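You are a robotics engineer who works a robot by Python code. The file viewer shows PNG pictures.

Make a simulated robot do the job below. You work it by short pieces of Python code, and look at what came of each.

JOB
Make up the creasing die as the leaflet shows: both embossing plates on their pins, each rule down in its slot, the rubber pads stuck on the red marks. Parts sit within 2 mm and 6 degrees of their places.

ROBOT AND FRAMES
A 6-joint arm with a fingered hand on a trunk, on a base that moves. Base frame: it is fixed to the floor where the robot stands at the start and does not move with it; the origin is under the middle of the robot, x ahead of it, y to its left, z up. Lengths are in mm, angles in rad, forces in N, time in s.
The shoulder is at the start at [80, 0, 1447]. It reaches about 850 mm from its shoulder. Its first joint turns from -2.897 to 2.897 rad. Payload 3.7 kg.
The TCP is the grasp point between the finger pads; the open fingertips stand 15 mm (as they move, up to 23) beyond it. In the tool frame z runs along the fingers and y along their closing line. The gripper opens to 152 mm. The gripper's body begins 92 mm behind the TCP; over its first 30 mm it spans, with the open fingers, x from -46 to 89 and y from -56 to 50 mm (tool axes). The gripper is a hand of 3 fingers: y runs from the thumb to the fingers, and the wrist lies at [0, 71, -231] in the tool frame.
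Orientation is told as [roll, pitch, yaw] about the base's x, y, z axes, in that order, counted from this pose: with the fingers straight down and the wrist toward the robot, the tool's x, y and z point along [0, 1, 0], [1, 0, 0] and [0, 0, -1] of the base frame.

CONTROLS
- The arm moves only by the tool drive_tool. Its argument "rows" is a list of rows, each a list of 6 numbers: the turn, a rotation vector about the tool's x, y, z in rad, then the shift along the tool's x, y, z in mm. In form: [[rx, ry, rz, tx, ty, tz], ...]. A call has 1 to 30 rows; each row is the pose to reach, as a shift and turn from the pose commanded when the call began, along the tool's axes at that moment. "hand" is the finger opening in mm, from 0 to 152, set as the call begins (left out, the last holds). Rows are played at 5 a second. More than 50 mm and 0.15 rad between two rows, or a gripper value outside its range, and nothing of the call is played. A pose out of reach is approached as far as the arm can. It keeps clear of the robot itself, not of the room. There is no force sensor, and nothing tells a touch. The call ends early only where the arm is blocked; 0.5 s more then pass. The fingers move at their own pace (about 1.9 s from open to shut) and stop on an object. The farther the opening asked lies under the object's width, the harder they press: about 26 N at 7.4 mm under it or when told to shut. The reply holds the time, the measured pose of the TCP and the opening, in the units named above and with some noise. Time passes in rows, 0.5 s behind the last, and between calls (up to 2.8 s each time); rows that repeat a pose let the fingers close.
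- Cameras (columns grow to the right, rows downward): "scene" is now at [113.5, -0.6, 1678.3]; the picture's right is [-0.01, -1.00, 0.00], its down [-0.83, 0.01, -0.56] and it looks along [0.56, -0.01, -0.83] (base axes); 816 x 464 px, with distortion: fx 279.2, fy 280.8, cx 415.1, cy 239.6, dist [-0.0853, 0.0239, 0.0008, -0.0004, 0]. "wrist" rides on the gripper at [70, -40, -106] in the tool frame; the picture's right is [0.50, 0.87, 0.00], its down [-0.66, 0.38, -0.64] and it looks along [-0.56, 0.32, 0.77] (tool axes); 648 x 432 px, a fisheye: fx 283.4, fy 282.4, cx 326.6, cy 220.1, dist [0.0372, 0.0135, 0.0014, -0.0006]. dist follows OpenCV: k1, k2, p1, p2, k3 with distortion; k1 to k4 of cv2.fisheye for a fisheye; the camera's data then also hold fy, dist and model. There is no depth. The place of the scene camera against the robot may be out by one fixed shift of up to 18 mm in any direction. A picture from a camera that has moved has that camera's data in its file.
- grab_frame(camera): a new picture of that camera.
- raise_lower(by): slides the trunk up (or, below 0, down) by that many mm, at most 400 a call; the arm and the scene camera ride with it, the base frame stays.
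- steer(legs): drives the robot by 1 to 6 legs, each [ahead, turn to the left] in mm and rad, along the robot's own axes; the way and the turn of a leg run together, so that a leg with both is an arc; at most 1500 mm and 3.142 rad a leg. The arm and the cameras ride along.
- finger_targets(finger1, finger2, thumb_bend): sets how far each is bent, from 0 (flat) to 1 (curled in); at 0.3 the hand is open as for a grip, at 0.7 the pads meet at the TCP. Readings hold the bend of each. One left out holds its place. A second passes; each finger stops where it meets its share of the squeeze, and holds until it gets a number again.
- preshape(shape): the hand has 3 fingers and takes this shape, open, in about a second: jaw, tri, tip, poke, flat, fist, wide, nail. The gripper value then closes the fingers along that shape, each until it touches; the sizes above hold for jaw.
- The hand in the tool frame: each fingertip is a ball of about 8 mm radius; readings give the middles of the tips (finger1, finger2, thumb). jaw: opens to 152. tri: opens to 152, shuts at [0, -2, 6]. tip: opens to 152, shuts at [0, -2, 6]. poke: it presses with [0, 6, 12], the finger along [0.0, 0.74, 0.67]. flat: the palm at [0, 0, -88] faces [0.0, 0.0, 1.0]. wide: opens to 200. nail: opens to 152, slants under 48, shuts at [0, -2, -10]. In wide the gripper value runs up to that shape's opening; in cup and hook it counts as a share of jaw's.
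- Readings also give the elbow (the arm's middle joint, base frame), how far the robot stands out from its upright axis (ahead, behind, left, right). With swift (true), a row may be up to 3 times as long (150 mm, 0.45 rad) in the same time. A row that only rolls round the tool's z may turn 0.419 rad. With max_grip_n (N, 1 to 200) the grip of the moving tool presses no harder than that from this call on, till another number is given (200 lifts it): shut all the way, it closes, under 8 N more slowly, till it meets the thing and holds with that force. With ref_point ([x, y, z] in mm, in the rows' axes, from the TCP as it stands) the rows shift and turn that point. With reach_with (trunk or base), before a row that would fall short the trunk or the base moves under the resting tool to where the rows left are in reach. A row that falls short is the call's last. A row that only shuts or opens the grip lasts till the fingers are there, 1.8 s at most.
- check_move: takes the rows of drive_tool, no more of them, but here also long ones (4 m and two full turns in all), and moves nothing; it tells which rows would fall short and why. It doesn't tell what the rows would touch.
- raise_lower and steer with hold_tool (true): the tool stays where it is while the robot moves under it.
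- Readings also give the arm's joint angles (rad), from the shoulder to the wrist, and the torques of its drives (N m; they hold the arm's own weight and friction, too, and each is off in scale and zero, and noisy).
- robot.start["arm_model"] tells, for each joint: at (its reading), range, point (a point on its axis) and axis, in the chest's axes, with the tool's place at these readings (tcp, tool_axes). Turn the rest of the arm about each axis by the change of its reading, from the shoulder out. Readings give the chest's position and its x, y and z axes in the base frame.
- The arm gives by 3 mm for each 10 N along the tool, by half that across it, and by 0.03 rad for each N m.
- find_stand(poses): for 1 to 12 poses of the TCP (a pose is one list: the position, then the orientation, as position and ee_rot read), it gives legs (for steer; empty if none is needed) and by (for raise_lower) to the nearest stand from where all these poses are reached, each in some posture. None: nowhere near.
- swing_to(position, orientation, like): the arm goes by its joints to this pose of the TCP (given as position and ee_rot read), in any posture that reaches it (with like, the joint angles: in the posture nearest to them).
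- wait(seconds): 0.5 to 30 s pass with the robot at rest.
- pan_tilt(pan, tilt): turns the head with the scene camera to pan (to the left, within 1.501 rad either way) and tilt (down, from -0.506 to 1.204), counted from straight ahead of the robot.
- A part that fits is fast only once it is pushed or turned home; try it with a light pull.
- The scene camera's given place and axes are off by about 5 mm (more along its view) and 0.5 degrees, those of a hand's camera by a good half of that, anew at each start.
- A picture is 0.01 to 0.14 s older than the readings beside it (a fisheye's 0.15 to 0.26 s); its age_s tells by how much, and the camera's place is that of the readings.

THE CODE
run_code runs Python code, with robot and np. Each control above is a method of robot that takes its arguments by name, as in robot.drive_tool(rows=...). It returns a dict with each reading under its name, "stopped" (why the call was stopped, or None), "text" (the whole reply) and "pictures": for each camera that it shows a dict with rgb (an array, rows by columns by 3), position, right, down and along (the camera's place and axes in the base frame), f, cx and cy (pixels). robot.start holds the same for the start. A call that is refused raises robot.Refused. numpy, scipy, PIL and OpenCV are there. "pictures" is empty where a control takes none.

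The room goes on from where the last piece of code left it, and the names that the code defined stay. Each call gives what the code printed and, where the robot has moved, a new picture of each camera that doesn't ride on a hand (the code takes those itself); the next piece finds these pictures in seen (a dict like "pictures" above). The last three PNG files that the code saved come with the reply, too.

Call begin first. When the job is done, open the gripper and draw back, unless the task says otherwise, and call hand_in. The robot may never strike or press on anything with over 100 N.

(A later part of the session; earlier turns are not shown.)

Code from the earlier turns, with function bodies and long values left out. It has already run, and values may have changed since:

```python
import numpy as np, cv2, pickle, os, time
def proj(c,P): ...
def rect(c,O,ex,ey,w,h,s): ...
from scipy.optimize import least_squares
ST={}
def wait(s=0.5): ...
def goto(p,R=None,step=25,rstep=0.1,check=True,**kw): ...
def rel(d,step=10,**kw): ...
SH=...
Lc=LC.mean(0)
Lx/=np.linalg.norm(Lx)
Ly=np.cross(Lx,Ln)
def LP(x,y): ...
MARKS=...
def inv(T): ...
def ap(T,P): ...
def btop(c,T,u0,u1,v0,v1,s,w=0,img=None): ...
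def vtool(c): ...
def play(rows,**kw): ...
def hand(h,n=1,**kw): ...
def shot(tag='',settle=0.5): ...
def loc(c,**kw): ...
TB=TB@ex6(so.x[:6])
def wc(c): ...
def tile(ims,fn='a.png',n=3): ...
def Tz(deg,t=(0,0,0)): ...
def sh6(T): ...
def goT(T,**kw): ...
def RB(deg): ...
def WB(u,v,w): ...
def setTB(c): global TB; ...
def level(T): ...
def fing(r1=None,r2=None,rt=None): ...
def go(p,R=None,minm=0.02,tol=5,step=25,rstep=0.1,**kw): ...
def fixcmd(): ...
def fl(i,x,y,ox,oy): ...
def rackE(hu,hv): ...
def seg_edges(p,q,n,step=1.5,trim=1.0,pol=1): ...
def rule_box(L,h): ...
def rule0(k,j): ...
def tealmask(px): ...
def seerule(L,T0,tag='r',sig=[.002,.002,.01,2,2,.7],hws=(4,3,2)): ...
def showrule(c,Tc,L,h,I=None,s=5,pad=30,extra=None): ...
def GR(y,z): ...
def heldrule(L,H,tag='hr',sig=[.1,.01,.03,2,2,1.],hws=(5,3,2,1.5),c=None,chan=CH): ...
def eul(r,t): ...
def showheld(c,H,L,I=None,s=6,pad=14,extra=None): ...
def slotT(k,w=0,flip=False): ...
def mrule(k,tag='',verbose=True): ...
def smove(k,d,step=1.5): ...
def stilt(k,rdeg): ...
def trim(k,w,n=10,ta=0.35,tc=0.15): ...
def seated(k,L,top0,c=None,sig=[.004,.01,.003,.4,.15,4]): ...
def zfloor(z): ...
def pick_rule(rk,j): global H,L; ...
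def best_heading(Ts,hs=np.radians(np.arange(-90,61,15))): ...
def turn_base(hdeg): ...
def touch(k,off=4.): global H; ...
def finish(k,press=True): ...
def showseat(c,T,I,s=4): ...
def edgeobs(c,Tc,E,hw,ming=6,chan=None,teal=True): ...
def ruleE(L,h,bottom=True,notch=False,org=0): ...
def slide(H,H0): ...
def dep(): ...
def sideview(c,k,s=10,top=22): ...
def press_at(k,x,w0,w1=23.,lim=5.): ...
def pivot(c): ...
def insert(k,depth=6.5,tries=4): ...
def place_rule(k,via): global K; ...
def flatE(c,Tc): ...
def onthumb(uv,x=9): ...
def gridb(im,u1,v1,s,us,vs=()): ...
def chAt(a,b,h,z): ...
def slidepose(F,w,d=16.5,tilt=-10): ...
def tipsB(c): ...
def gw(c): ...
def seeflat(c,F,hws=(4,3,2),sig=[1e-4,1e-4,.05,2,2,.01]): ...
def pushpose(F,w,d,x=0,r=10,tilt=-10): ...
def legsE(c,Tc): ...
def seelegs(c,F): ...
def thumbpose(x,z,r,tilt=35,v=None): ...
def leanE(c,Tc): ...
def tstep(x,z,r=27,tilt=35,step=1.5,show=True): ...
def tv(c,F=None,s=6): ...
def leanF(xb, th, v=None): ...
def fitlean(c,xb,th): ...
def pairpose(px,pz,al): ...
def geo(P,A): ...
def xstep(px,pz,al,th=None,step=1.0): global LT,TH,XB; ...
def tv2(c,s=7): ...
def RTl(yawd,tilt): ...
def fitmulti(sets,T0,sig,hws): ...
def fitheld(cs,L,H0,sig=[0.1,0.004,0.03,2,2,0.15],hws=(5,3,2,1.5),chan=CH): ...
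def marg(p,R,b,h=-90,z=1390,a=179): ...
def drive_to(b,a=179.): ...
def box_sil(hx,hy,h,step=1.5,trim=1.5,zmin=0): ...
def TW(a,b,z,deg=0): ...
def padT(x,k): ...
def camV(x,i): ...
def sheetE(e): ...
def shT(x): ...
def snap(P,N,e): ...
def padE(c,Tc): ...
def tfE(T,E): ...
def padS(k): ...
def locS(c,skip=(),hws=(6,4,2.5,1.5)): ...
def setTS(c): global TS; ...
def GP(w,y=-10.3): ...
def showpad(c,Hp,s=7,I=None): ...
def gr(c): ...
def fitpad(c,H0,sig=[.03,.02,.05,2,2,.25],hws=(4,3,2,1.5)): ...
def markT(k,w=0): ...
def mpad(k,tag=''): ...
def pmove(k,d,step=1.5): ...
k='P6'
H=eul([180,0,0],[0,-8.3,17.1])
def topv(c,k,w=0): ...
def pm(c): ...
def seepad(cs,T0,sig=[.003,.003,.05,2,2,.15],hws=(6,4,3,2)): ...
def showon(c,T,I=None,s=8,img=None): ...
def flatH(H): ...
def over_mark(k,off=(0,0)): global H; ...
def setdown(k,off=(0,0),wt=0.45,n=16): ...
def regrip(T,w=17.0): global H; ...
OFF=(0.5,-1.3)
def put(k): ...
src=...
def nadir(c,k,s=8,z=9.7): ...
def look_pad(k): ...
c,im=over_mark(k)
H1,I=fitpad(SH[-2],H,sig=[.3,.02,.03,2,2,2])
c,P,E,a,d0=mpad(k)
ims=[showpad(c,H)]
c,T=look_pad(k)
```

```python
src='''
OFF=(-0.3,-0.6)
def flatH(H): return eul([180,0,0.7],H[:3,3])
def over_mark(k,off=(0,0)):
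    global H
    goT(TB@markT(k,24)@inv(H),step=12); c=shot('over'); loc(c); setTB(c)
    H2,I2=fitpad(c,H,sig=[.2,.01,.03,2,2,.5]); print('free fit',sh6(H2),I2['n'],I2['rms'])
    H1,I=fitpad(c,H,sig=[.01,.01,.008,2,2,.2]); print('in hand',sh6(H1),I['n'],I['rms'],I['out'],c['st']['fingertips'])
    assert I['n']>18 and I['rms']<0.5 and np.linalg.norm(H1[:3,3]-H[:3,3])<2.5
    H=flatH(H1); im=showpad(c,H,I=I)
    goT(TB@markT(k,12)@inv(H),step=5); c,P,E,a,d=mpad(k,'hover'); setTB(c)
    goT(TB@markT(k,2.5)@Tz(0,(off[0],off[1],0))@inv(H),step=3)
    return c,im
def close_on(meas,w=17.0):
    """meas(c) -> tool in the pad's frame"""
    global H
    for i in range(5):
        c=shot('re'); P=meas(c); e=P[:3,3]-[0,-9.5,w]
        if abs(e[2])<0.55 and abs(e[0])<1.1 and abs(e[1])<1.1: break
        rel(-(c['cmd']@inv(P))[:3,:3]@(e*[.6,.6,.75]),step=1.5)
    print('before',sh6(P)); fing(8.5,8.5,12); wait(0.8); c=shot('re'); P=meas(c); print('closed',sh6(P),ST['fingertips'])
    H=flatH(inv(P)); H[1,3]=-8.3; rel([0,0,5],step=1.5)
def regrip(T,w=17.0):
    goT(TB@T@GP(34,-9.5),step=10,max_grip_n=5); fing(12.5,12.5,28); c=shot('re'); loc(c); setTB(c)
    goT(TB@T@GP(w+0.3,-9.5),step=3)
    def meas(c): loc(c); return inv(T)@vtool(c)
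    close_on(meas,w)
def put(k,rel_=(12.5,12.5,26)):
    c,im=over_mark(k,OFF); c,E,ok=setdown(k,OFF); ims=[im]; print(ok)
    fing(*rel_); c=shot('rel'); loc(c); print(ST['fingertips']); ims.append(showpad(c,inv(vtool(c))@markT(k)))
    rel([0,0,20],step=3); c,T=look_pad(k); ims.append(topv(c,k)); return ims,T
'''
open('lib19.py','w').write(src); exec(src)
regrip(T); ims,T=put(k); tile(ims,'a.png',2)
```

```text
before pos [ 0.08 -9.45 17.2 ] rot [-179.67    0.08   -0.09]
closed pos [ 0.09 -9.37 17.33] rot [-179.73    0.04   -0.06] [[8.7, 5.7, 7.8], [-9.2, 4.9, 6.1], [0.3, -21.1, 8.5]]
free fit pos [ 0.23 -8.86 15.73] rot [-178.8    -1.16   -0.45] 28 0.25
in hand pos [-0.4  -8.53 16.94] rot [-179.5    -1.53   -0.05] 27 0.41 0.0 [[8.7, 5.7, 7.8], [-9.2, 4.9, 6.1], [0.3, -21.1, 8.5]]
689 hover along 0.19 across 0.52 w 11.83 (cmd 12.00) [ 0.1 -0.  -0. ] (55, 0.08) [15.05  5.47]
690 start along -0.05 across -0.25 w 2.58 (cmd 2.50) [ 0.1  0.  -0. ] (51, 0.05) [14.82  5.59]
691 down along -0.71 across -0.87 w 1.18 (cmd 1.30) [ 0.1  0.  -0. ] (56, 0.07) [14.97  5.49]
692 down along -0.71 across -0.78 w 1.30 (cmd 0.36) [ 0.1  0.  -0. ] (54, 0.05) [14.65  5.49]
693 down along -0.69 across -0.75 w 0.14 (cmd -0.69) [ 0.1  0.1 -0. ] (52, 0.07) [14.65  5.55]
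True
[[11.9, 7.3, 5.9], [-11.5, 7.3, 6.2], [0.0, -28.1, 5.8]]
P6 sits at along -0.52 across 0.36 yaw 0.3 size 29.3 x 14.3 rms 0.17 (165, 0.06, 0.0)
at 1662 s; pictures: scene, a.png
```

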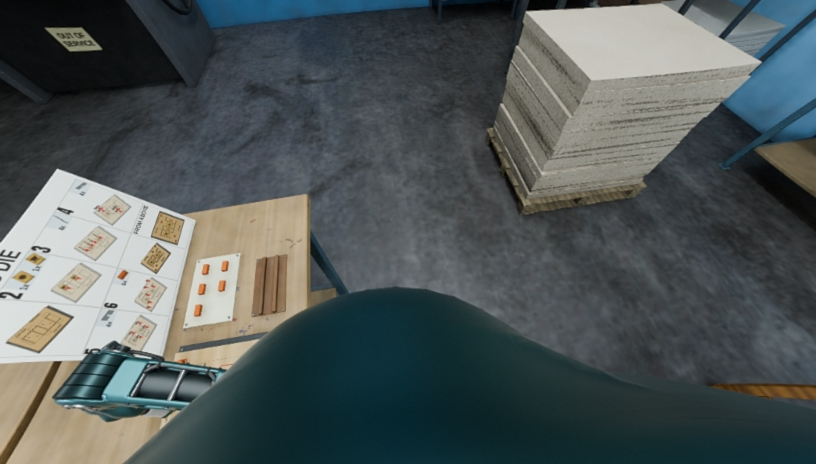

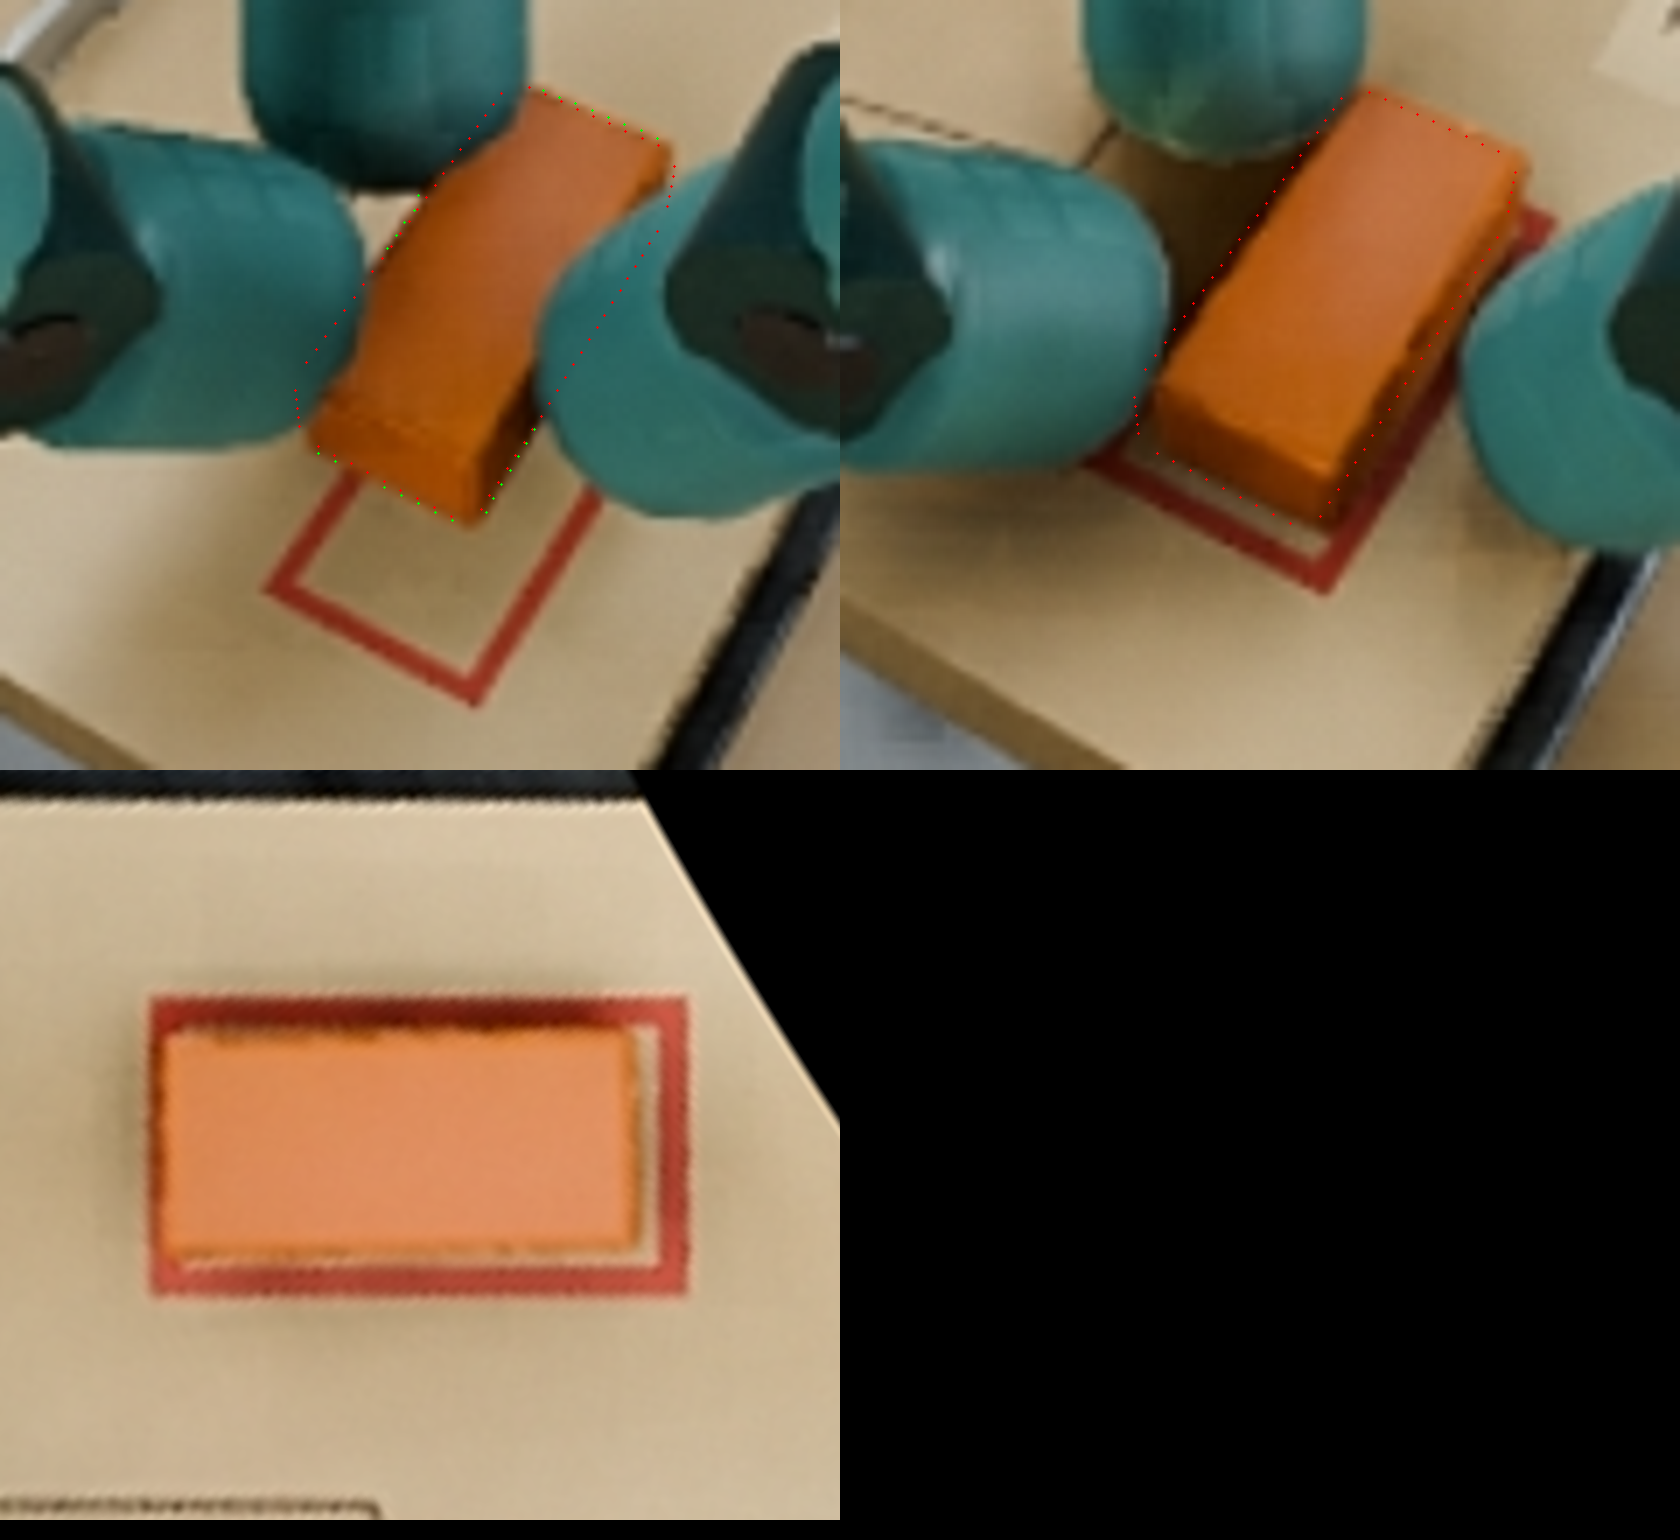

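```python
def press_pad(k,T,over=7.,hold=1.5):
    G=lambda w: TB@T@GP(w,-1.3)
    goT(G(42),step=10); hand(0,max_grip_n=10); c=shot('pp'); loc(c); setTB(c)
    goT(G(29),step=4); c=shot('pp'); loc(c); P=inv(T)@vtool(c); t0=np.array(c['st']['joint torques'])[[1,3]]; print('over',sh6(P),t0)
    if max(abs(P[0,3]),abs(P[1,3]+1.3))>0.7: setTB(c); goT(G(28),step=2)
    for w in (25,25.2-over/2,25.2-over):
        goT(G(w),step=1.5,tol=12); c=shot('pp'); loc(c); P=inv(T)@vtool(c); print(' cmd %.1f'%w,sh6(P),np.array(c['st']['joint torques'])[[1,3]]-t0,c['st']['fingertips'])
    im=showpad(c,inv(P)); wait(hold)
    goT(G(27),step=2); goT(G(42),step=6); return im
im=press_pad(k,T); hand(40); c,T2=look_pad(k); tile([im,topv(c,k)],'a.png',2)
```

```text
over pos [ 0.37 -2.11 29.48] rot [-179.91   -0.01   -0.11] [15.05  5.28]
 cmd 25.0 pos [ 0.31 -1.38 26.35] rot [-179.8    -0.01    0.28] [-1.57 -0.86] [[6.4, 2.7, 6.0], [-5.9, 2.7, 6.4], [-0.4, -6.7, 5.7]]
reading is 6.7 mm off the command
 cmd 21.7 pos [ 0.35 -1.32 26.19] rot [-179.77   -0.05    0.3 ] [-3.68 -2.11] [[6.4, 2.7, 6.0], [-5.9, 2.7, 6.4], [-0.4, -6.7, 5.7]]
reading is 10.0 mm off the command
 cmd 18.2 pos [ 0.32 -1.29 25.98] rot [-179.73   -0.05    0.34] [-5.64 -3.74] [[6.4, 2.7, 6.0], [-5.9, 2.7, 6.4], [-0.4, -6.7, 5.7]]
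P6 sits at along -0.49 across 0.38 yaw 0.3 size 29.4 x 14.3 rms 0.19 (163, 0.07, 0.0)
at 1678 s; pictures: scene, a.png
```

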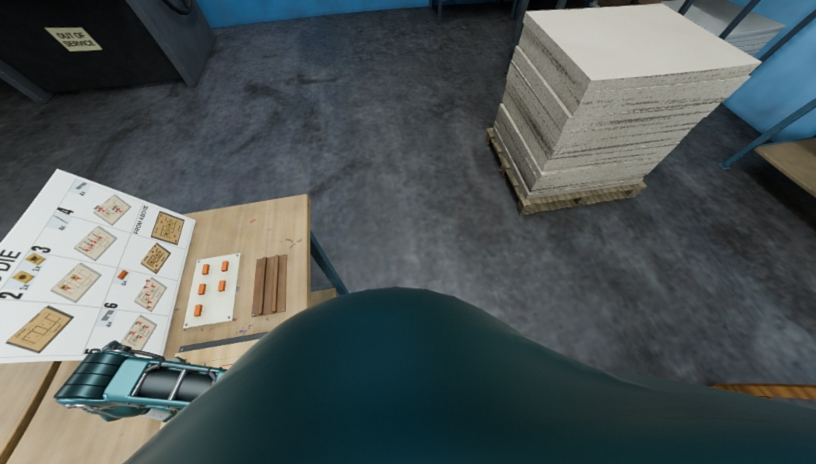

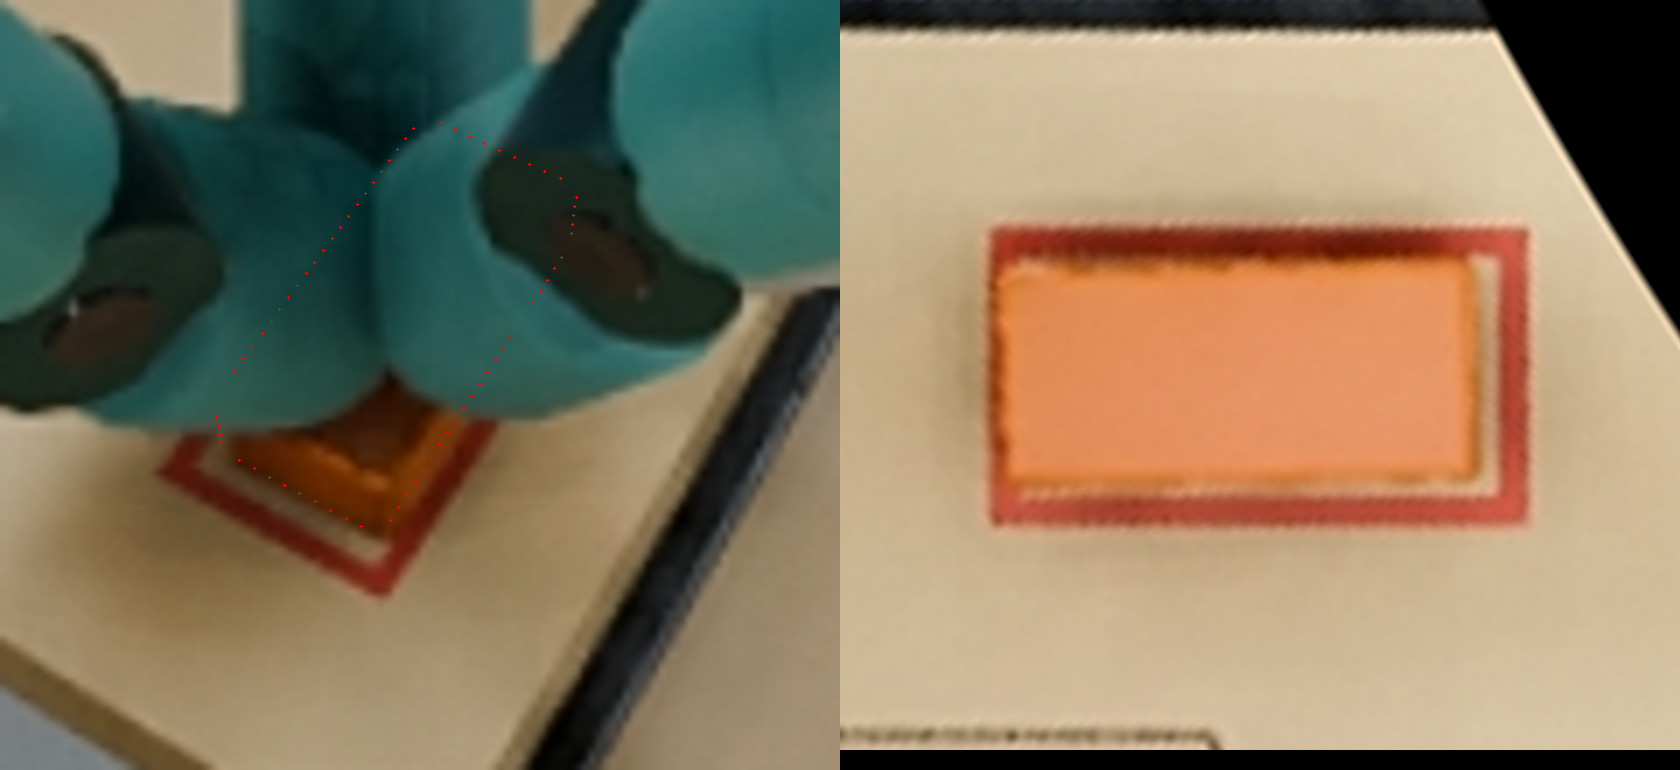

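```python
def pulltest(k,T,n=3.):
    goT(TB@T@GP(34,-9.0),step=10,max_grip_n=n); fing(12.5,12.5,28); c=shot('re'); loc(c); setTB(c)
    goT(TB@T@GP(17.3,-8.8),step=3); c=shot('re'); loc(c); print(sh6(inv(T)@vtool(c)))
    fing(8.5,8.5,12); wait(0.8); c=shot('re'); loc(c); P=inv(T)@vtool(c); t0=np.array(c['st']['joint torques'])[[1,3]]; print('closed',sh6(P),ST['fingertips']); ims=[showpad(c,inv(P))]
    for dz in (2,2):
        rel([0,0,dz],step=1); c=shot('re'); loc(c); P=inv(T)@vtool(c); print(' cmd %.1f'%(inv(TB)@c['cmd'])[2,3],sh6(P),np.array(c['st']['joint torques'])[[1,3]]-t0,ST['fingertips']); ims.append(showpad(c,inv(P)))
    return ims
ims=pulltest(k,T2); tile(ims,'a.png',2)
```

```text
pos [-0.19 -8.47 17.23] rot [-179.94    0.02   -0.11]
closed pos [-0.27 -8.42 17.29] rot [-179.91    0.05   -0.13] [[9.1, 5.7, 7.4], [-9.4, 5.3, 7.1], [0.2, -22.1, 7.9]]
 cmd 19.3 pos [-0.16 -8.32 19.19] rot [-179.91    0.02   -0.16] [0.13 0.03] [[9.9, 5.5, 6.2], [-9.4, 5.3, 7.1], [0.2, -22.1, 7.9]]
 cmd 21.3 pos [-0.24 -8.18 21.35] rot [-179.9     0.02   -0.15] [0.1  0.06] [[9.9, 5.5, 6.2], [-9.4, 5.3, 7.1], [0.2, -22.1, 7.9]]
at 1689 s; pictures: scene, a.png
```

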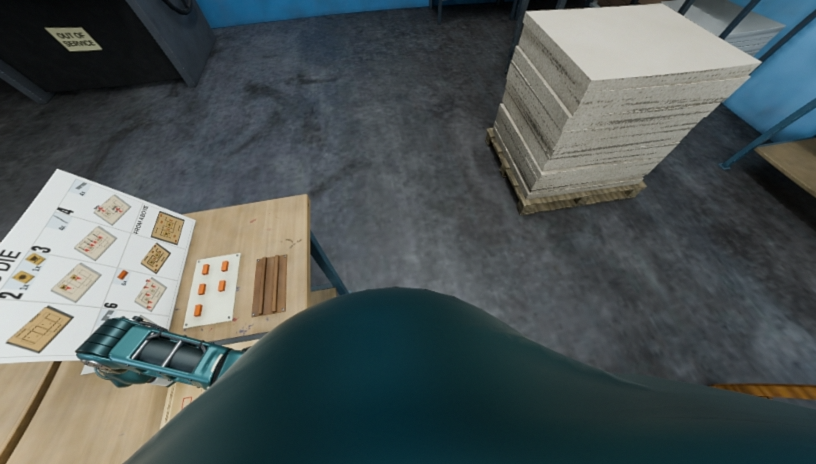

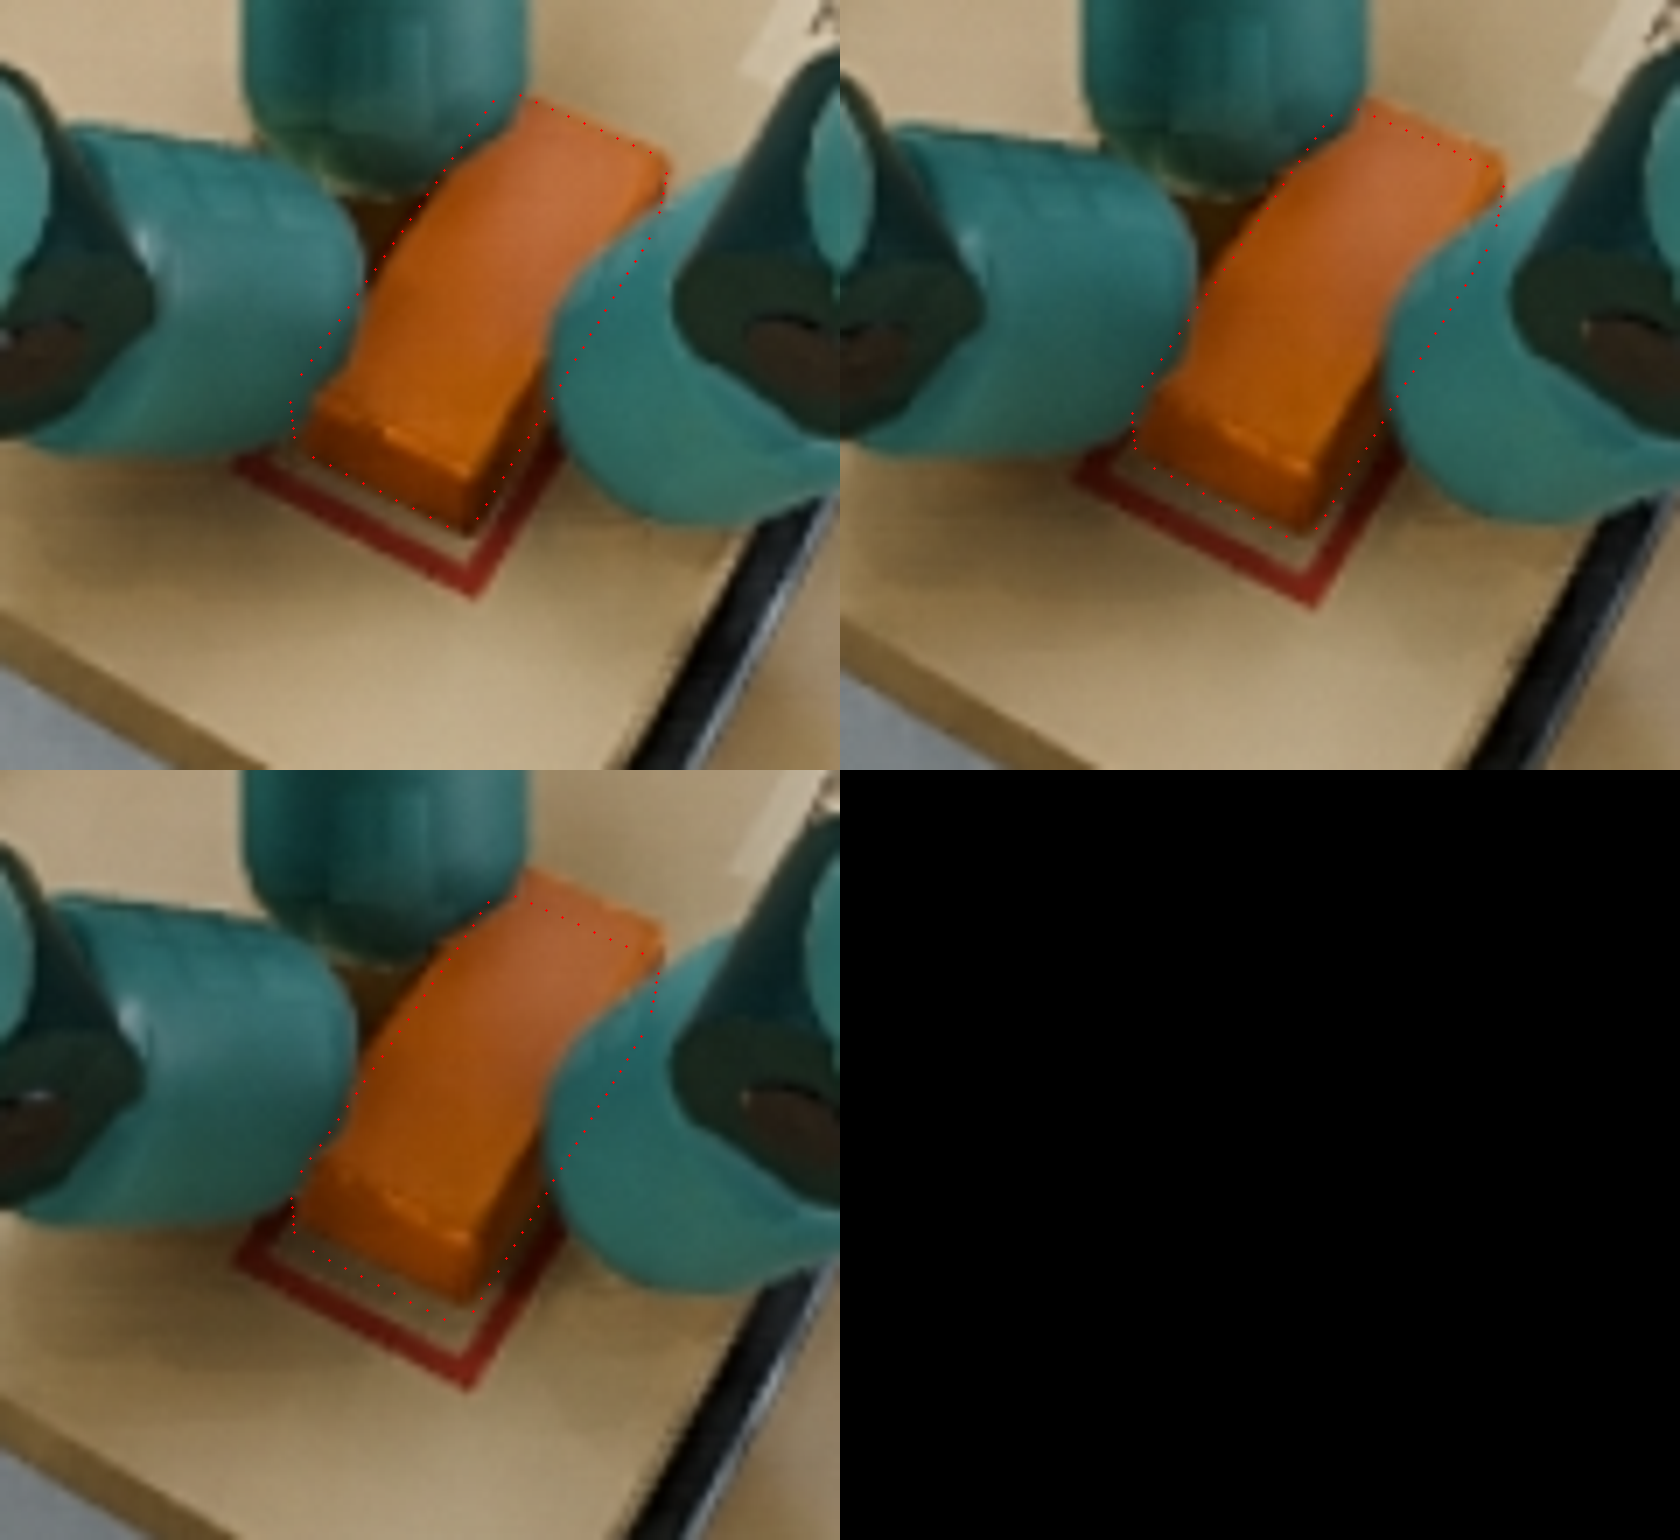

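```python
H=flatH(eul([180,0,0],[0.2,-8.5,17.3])); ims,T=put(k); ims[2].shape
best=[]
for cc in SH:
    if 'cmd' in cc: ccw=wc(cc)
    else: ccw=cc
    try: P=LP(-52,75)
    except Exception as e: print(e); break
    uv=proj(ccw,P)[0]; d=np.linalg.norm(np.array(ccw['position'])-P)
    if 60<uv[0]<590 and 50<uv[1]<330: best.append((round(d),cc['i'],cc['tag'],uv.round().tolist()))
print(sorted(best)[:12]); print(LP(0,0),Lc,LP(1,1))
tile(ims,'a.png',2)
```

```text
free fit pos [ 0.81 -8.63 16.5 ] rot [-179.02   -0.62   -0.14] 31 0.13
in hand pos [ 0.5  -8.48 17.01] rot [-179.56   -1.13    0.06] 31 0.24 0.0 [[9.9, 5.5, 6.2], [-9.4, 5.3, 7.1], [0.2, -22.1, 7.9]]
708 hover along -0.12 across 0.12 w 11.64 (cmd 12.00) [ 0.1  0.  -0.1] (55, 0.07) [14.97  5.66]
709 start along -0.08 across -0.41 w 3.50 (cmd 2.50) [ 0.1  0.  -0. ] (56, 0.07) [14.46  5.54]
710 down along -0.22 across -0.66 w 1.66 (cmd 1.30) [ 0.1  0.  -0. ] (52, 0.05) [14.71  5.46]
711 down along -0.85 across -1.47 w 0.43 (cmd 0.10) [ 0.1  0.  -0. ] (52, 0.06) [14.85  5.5 ]
712 down along -0.41 across 0.33 w 1.32 (cmd 0.60) [ 0.1  0.  -0. ] (52, 0.05) [14.33  5.65]
713 down along -0.47 across 0.20 w 1.13 (cmd 0.60) [ 0.  0. -0.] (54, 0.04) [14.75  5.48]
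714 down along -0.63 across -0.74 w 0.98 (cmd 0.60) [ 0.1  0.  -0. ] (54, 0.05) [15.03  5.46]
715 down along 0.36 across -0.65 w 0.79 (cmd -0.18) [ 0.   0.1 -0. ] (55, 0.07) [14.57  5.58]
716 down along 0.32 across -0.72 w 0.82 (cmd -0.18) [ 0.1  0.  -0. ] (56, 0.05) [14.68  5.48]
717 down along -1.39 across -1.31 w 0.53 (cmd -0.18) [ 0.  0. -0.] (58, 0.06) [15.   5.4]
718 down along -0.20 across -1.28 w 0.52 (cmd -0.18) [ 0.1  0.  -0. ] (55, 0.05) [14.59  5.51]
719 down along -0.29 across -1.31 w 0.48 (cmd -0.18) [ 0.1  0.  -0. ] (53, 0.04) [14.64  5.51]
720 down along -0.08 across -0.07 w 0.36 (cmd -0.18) [ 0.  0. -0.] (50, 0.05) [14.32  5.64]
True
[[12.2, 7.1, 6.9], [-12.1, 7.2, 7.0], [0.4, -28.1, 5.9]]
P6 sits at along -0.50 across 0.09 yaw -0.3 size 29.4 x 13.7 rms 0.16 (158, 0.08, 0.0)
[(132, 565, 'x', [267.0, 293.0]), (286, 1, 'leaf', [224.0, 279.0]), (334, 4, 'leaf', [160.0, 262.0])]
[ 877.48 -281.13 1156.23] [ 718.957 -442.7   1034.699] [ 876.58  -281.839 1155.401]
at 1710 s; pictures: scene, a.png
```

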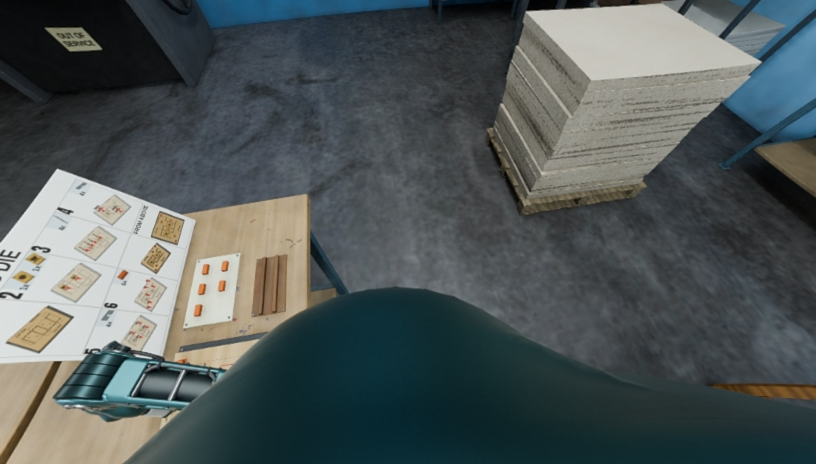

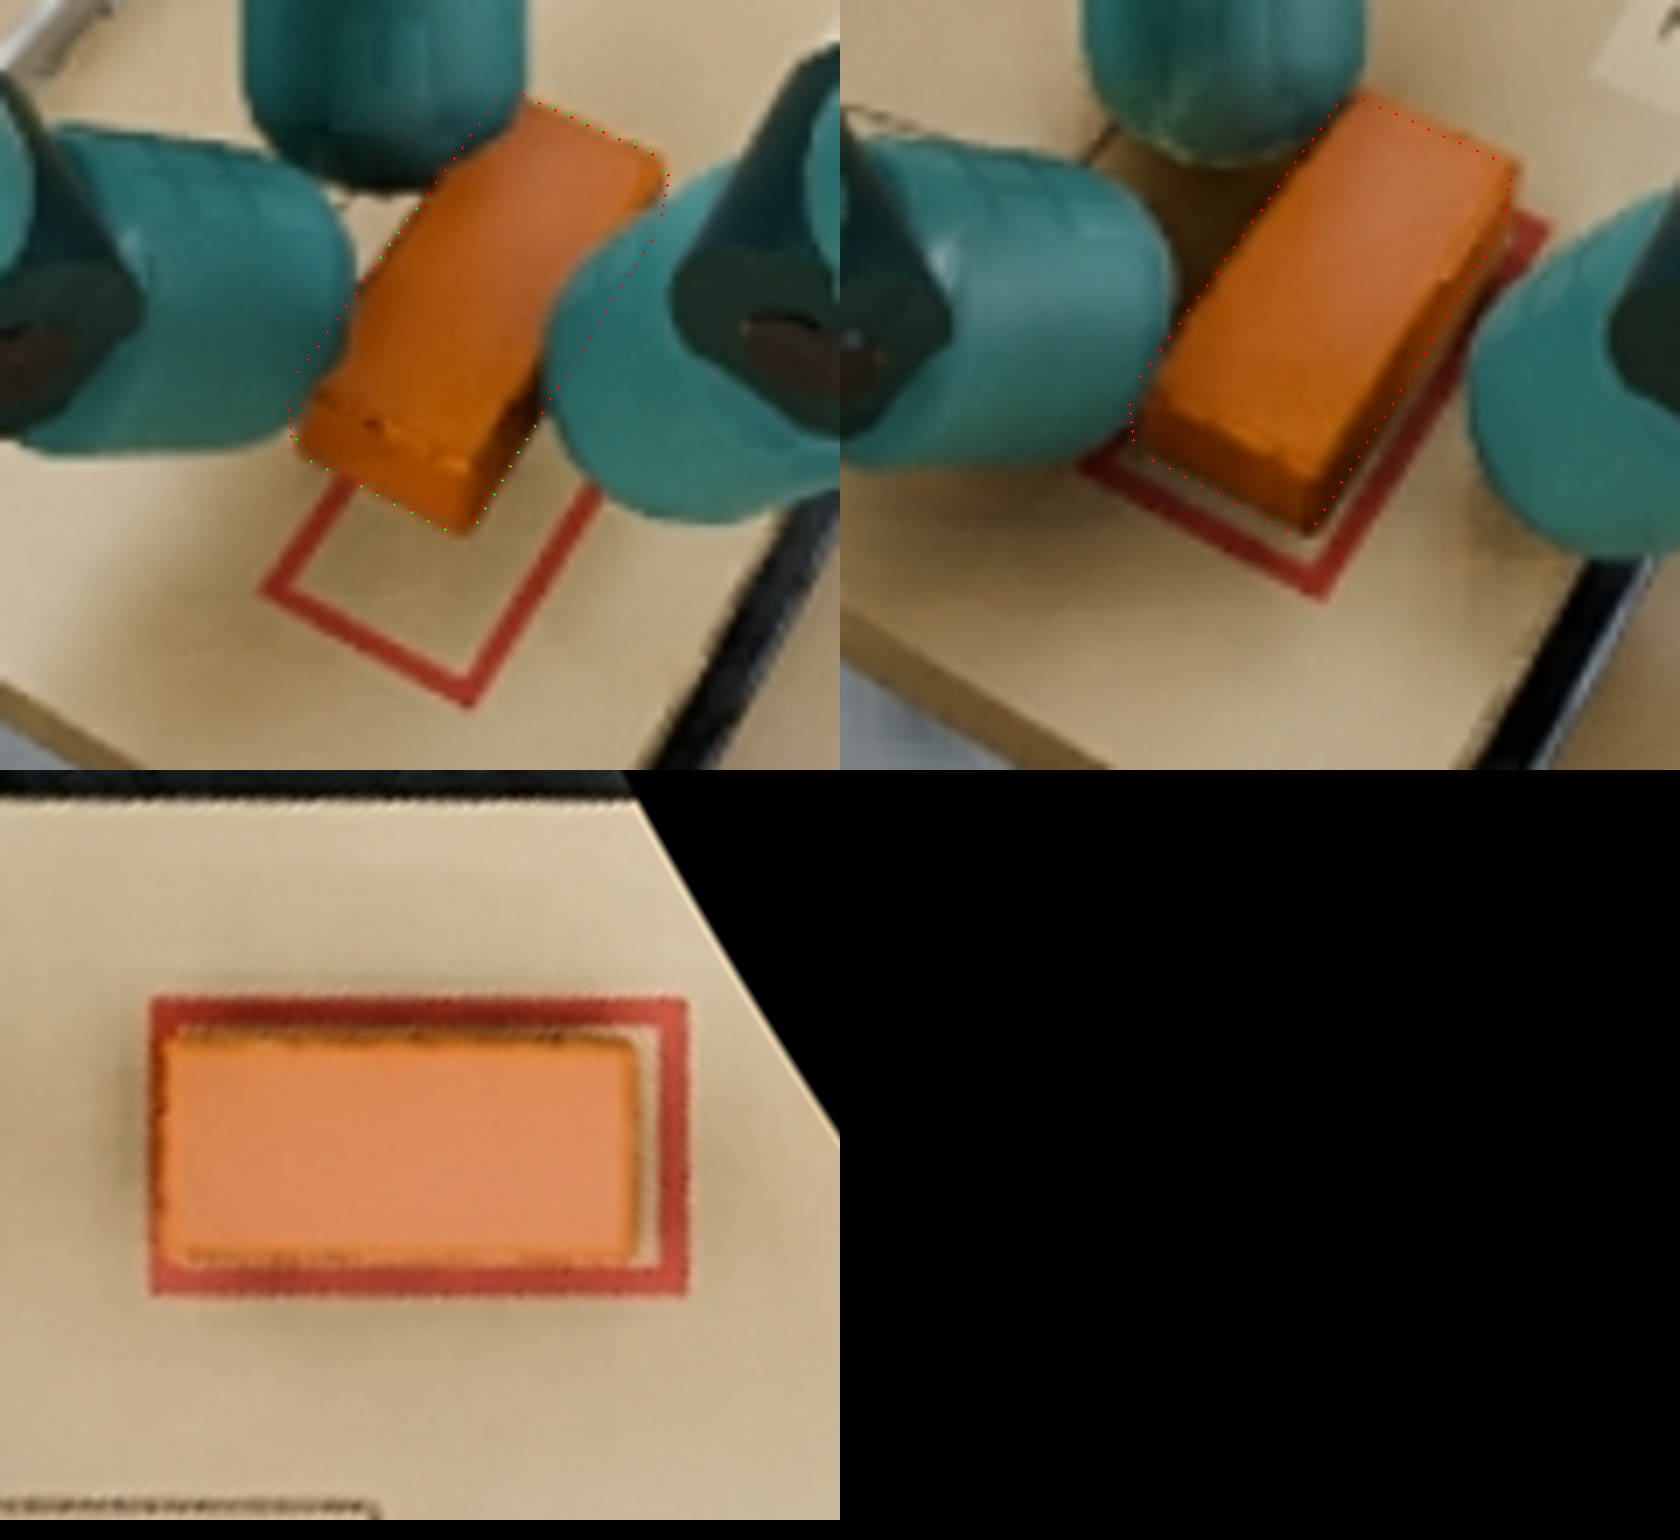

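```python
lf=[cc for cc in SH if cc['tag']=='leaf']; print([cc['i'] for cc in lf])
out=[]
for cc in lf:
    P=LP(157,225); uv=proj(cc,P)[0]; out.append((round(np.linalg.norm(np.array(cc['position'])-P)),cc['i'],uv.round().tolist()))
print(sorted(out))
ims=[rect(SH[i],LP(0,145),Lx,Ly,420,155,4.4) for d,i,uv in sorted(out)[:2]]
tile(ims,'a.png',1)
tile([rect(SH[1],LP(0,0),Lx,Ly,420,297,4)],'b.png',1)
```

```text
[1, 2, 3, 4]
[(203, 4, [336.0, 74.0]), (256, 1, [480.0, 159.0]), (317, 2, [418.0, 276.0]), (321, 3, [353.0, 298.0])]
at 1710 s; pictures: a.png, b.png
```

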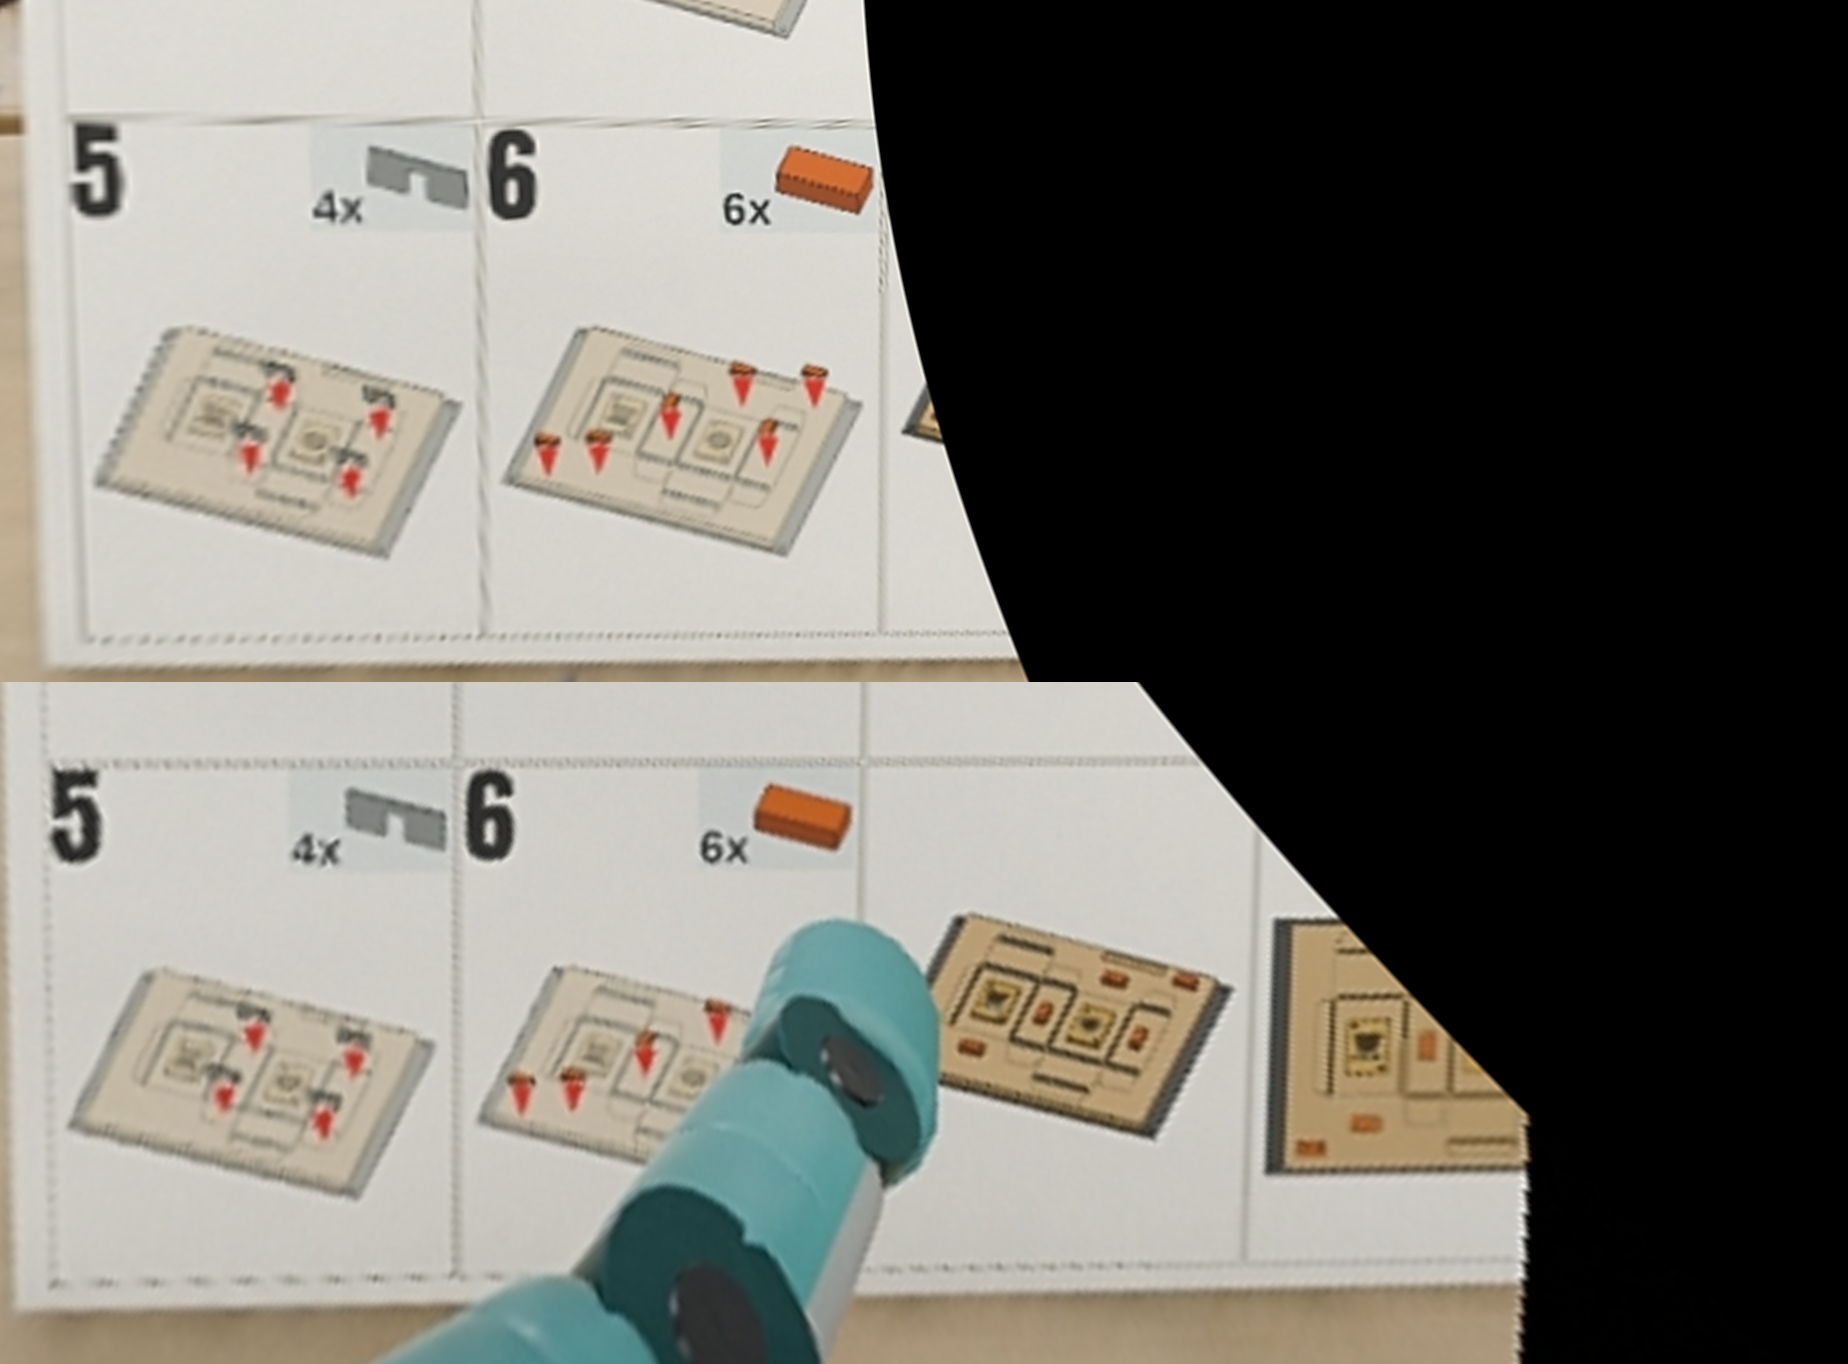

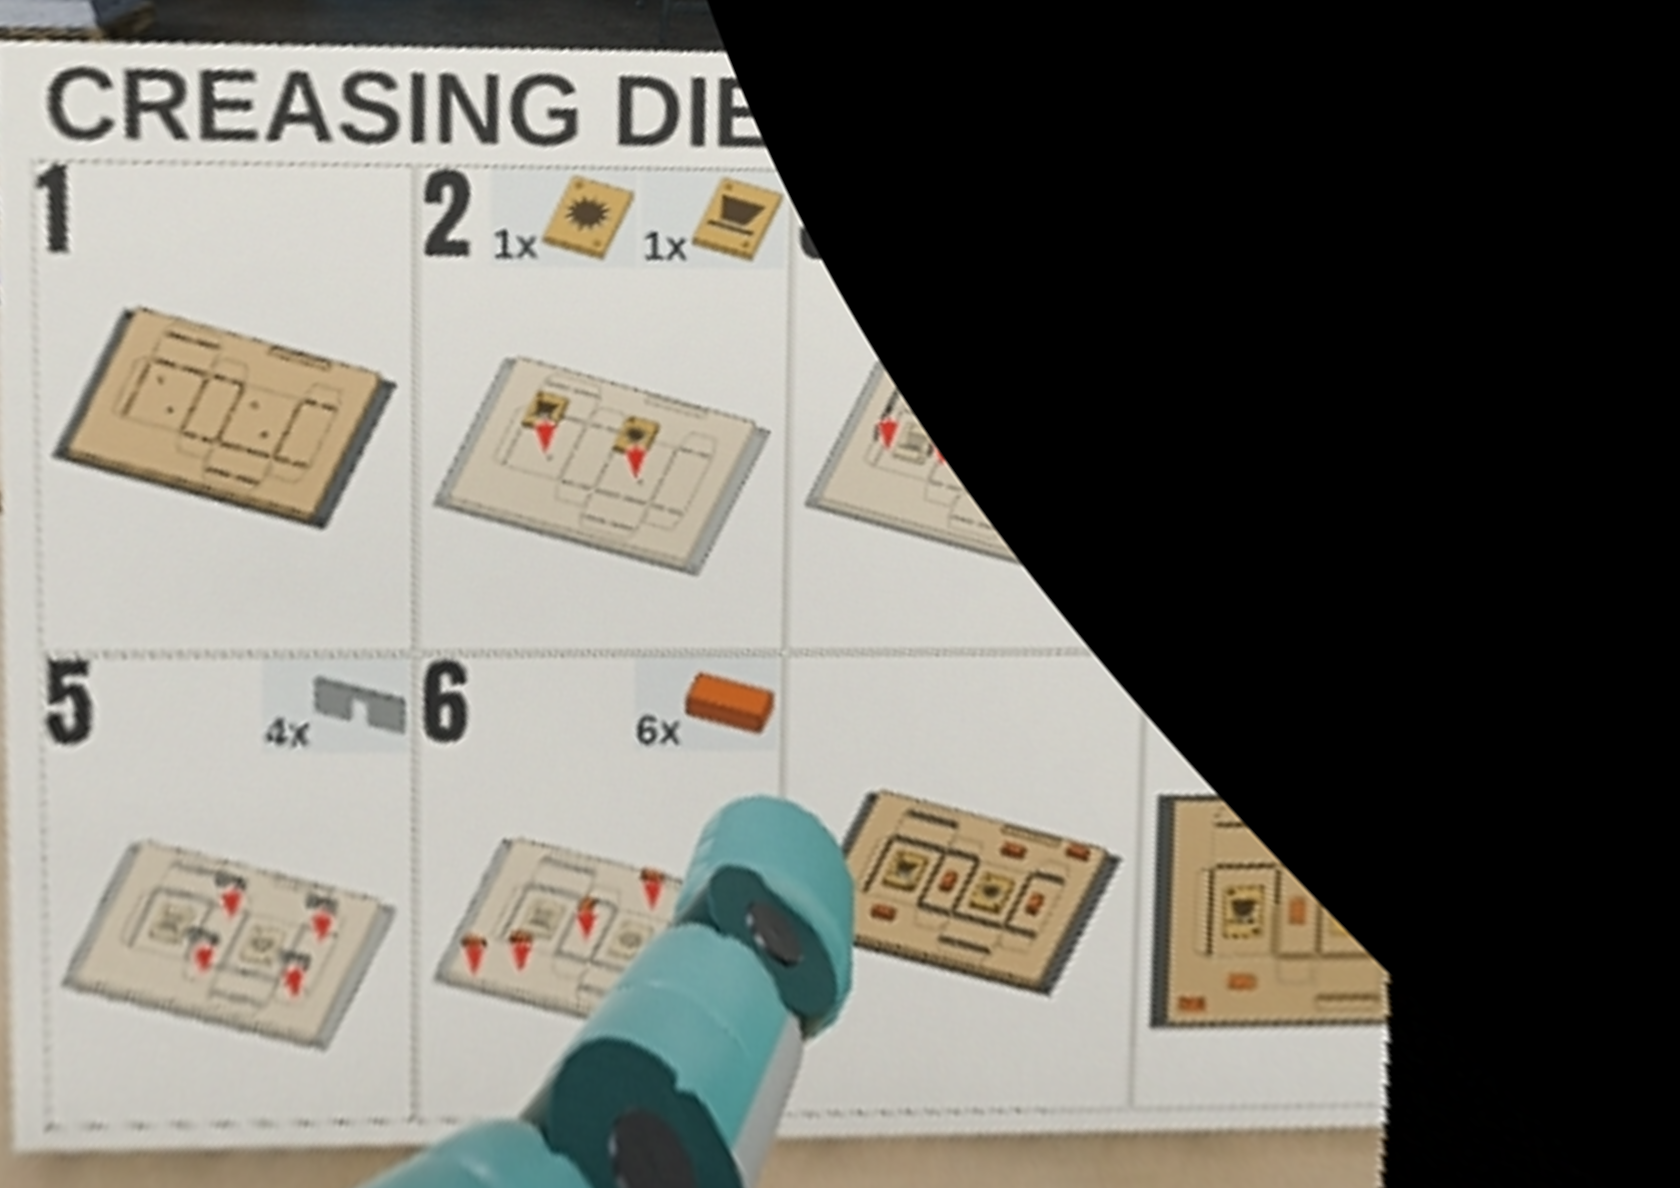

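```python
def press_pad(k,T,over=7.,hold=1.5):
    G=lambda w: TB@T@GP(w,-1.3)
    goT(G(42),step=10); hand(0,max_grip_n=10); c=shot('pp'); loc(c); setTB(c)
    goT(G(30),step=4); c=shot('pp'); loc(c); P=inv(T)@vtool(c); t0=np.array(c['st']['joint torques'])[[1,3]]; print('over',sh6(P),t0)
    if max(abs(P[0,3]),abs(P[1,3]+1.3))>0.7: setTB(c); goT(G(29),step=2)
    for w in (26,26.4-over/2,26.4-over):
        Tg=G(w); r=goto(Tg[:3,3],Tg[:3,:3],step=1.2)
        c=shot('pp'); loc(c); P=inv(T)@vtool(c); print(' cmd %.1f'%w,sh6(P),np.array(c['st']['joint torques'])[[1,3]]-t0,c['st']['fingertips'])
        if r['stopped']: break
    im=showpad(c,inv(P)); wait(hold); print(np.array(ST['joint torques'])[[1,3]]-t0)
    if r['stopped']: fixcmd()
    goto(G(28)[:3,3],G(28)[:3,:3],step=2); goT(G(42),step=6); return im
im=press_pad(k,T,14,3.0); hand(40); c,T2=look_pad(k)
ims=pulltest(k,T2); tile([im]+ims,'a.png',2)
```

```text
over pos [-0.32 -0.9  29.74] rot [-179.94    0.01    0.02] [14.82  5.62]
 cmd 26.0 pos [ 0.49 -1.71 26.61] rot [-179.94    0.04    0.  ] [-1.05 -0.86] [[5.8, 3.1, 6.8], [-6.0, 2.9, 7.3], [0.2, -7.9, 6.4]]
reading is 7.7 mm off the command
 cmd 19.4 pos [ 0.45 -1.68 26.23] rot [-179.83   -0.03    0.03] [-5.02 -3.58] [[5.8, 3.1, 6.8], [-6.0, 2.9, 7.3], [0.2, -7.9, 6.4]]
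reading is 14.2 mm off the command
 cmd 12.4 pos [-10.98  -5.41  16.63] rot [179.98   0.07   0.11] [-9.85 -6.66] [[5.8, 3.1, 6.8], [-6.0, 2.9, 7.3], [0.2, -7.9, 6.4]]
[-9.74 -6.56]
P6 sits at along -0.36 across 0.02 yaw -0.5 size 29.6 x 13.8 rms 0.14 (156, 0.07, 0.0)
pos [ 0.85 -9.27 18.73] rot [-179.92   -0.02   -0.2 ]
closed pos [ 0.77 -8.93 18.85] rot [-179.9    -0.06   -0.2 ] [[9.1, 5.2, 5.9], [-9.8, 5.0, 6.3], [-0.6, -23.0, 8.4]]
 cmd 19.3 pos [ 0.59 -9.74 19.8 ] rot [-179.96   -0.05   -0.19] [0.82 0.35] [[9.1, 5.2, 5.9], [-9.8, 5.0, 6.3], [-0.1, -21.2, 8.4]]
 cmd 21.3 pos [ 0.09 -9.99 21.96] rot [-179.92   -0.06   -0.2 ] [0.65 0.31] [[9.1, 5.2, 5.9], [-9.8, 5.0, 6.3], [-0.1, -21.2, 8.4]]
at 1742 s; pictures: scene, a.png
```

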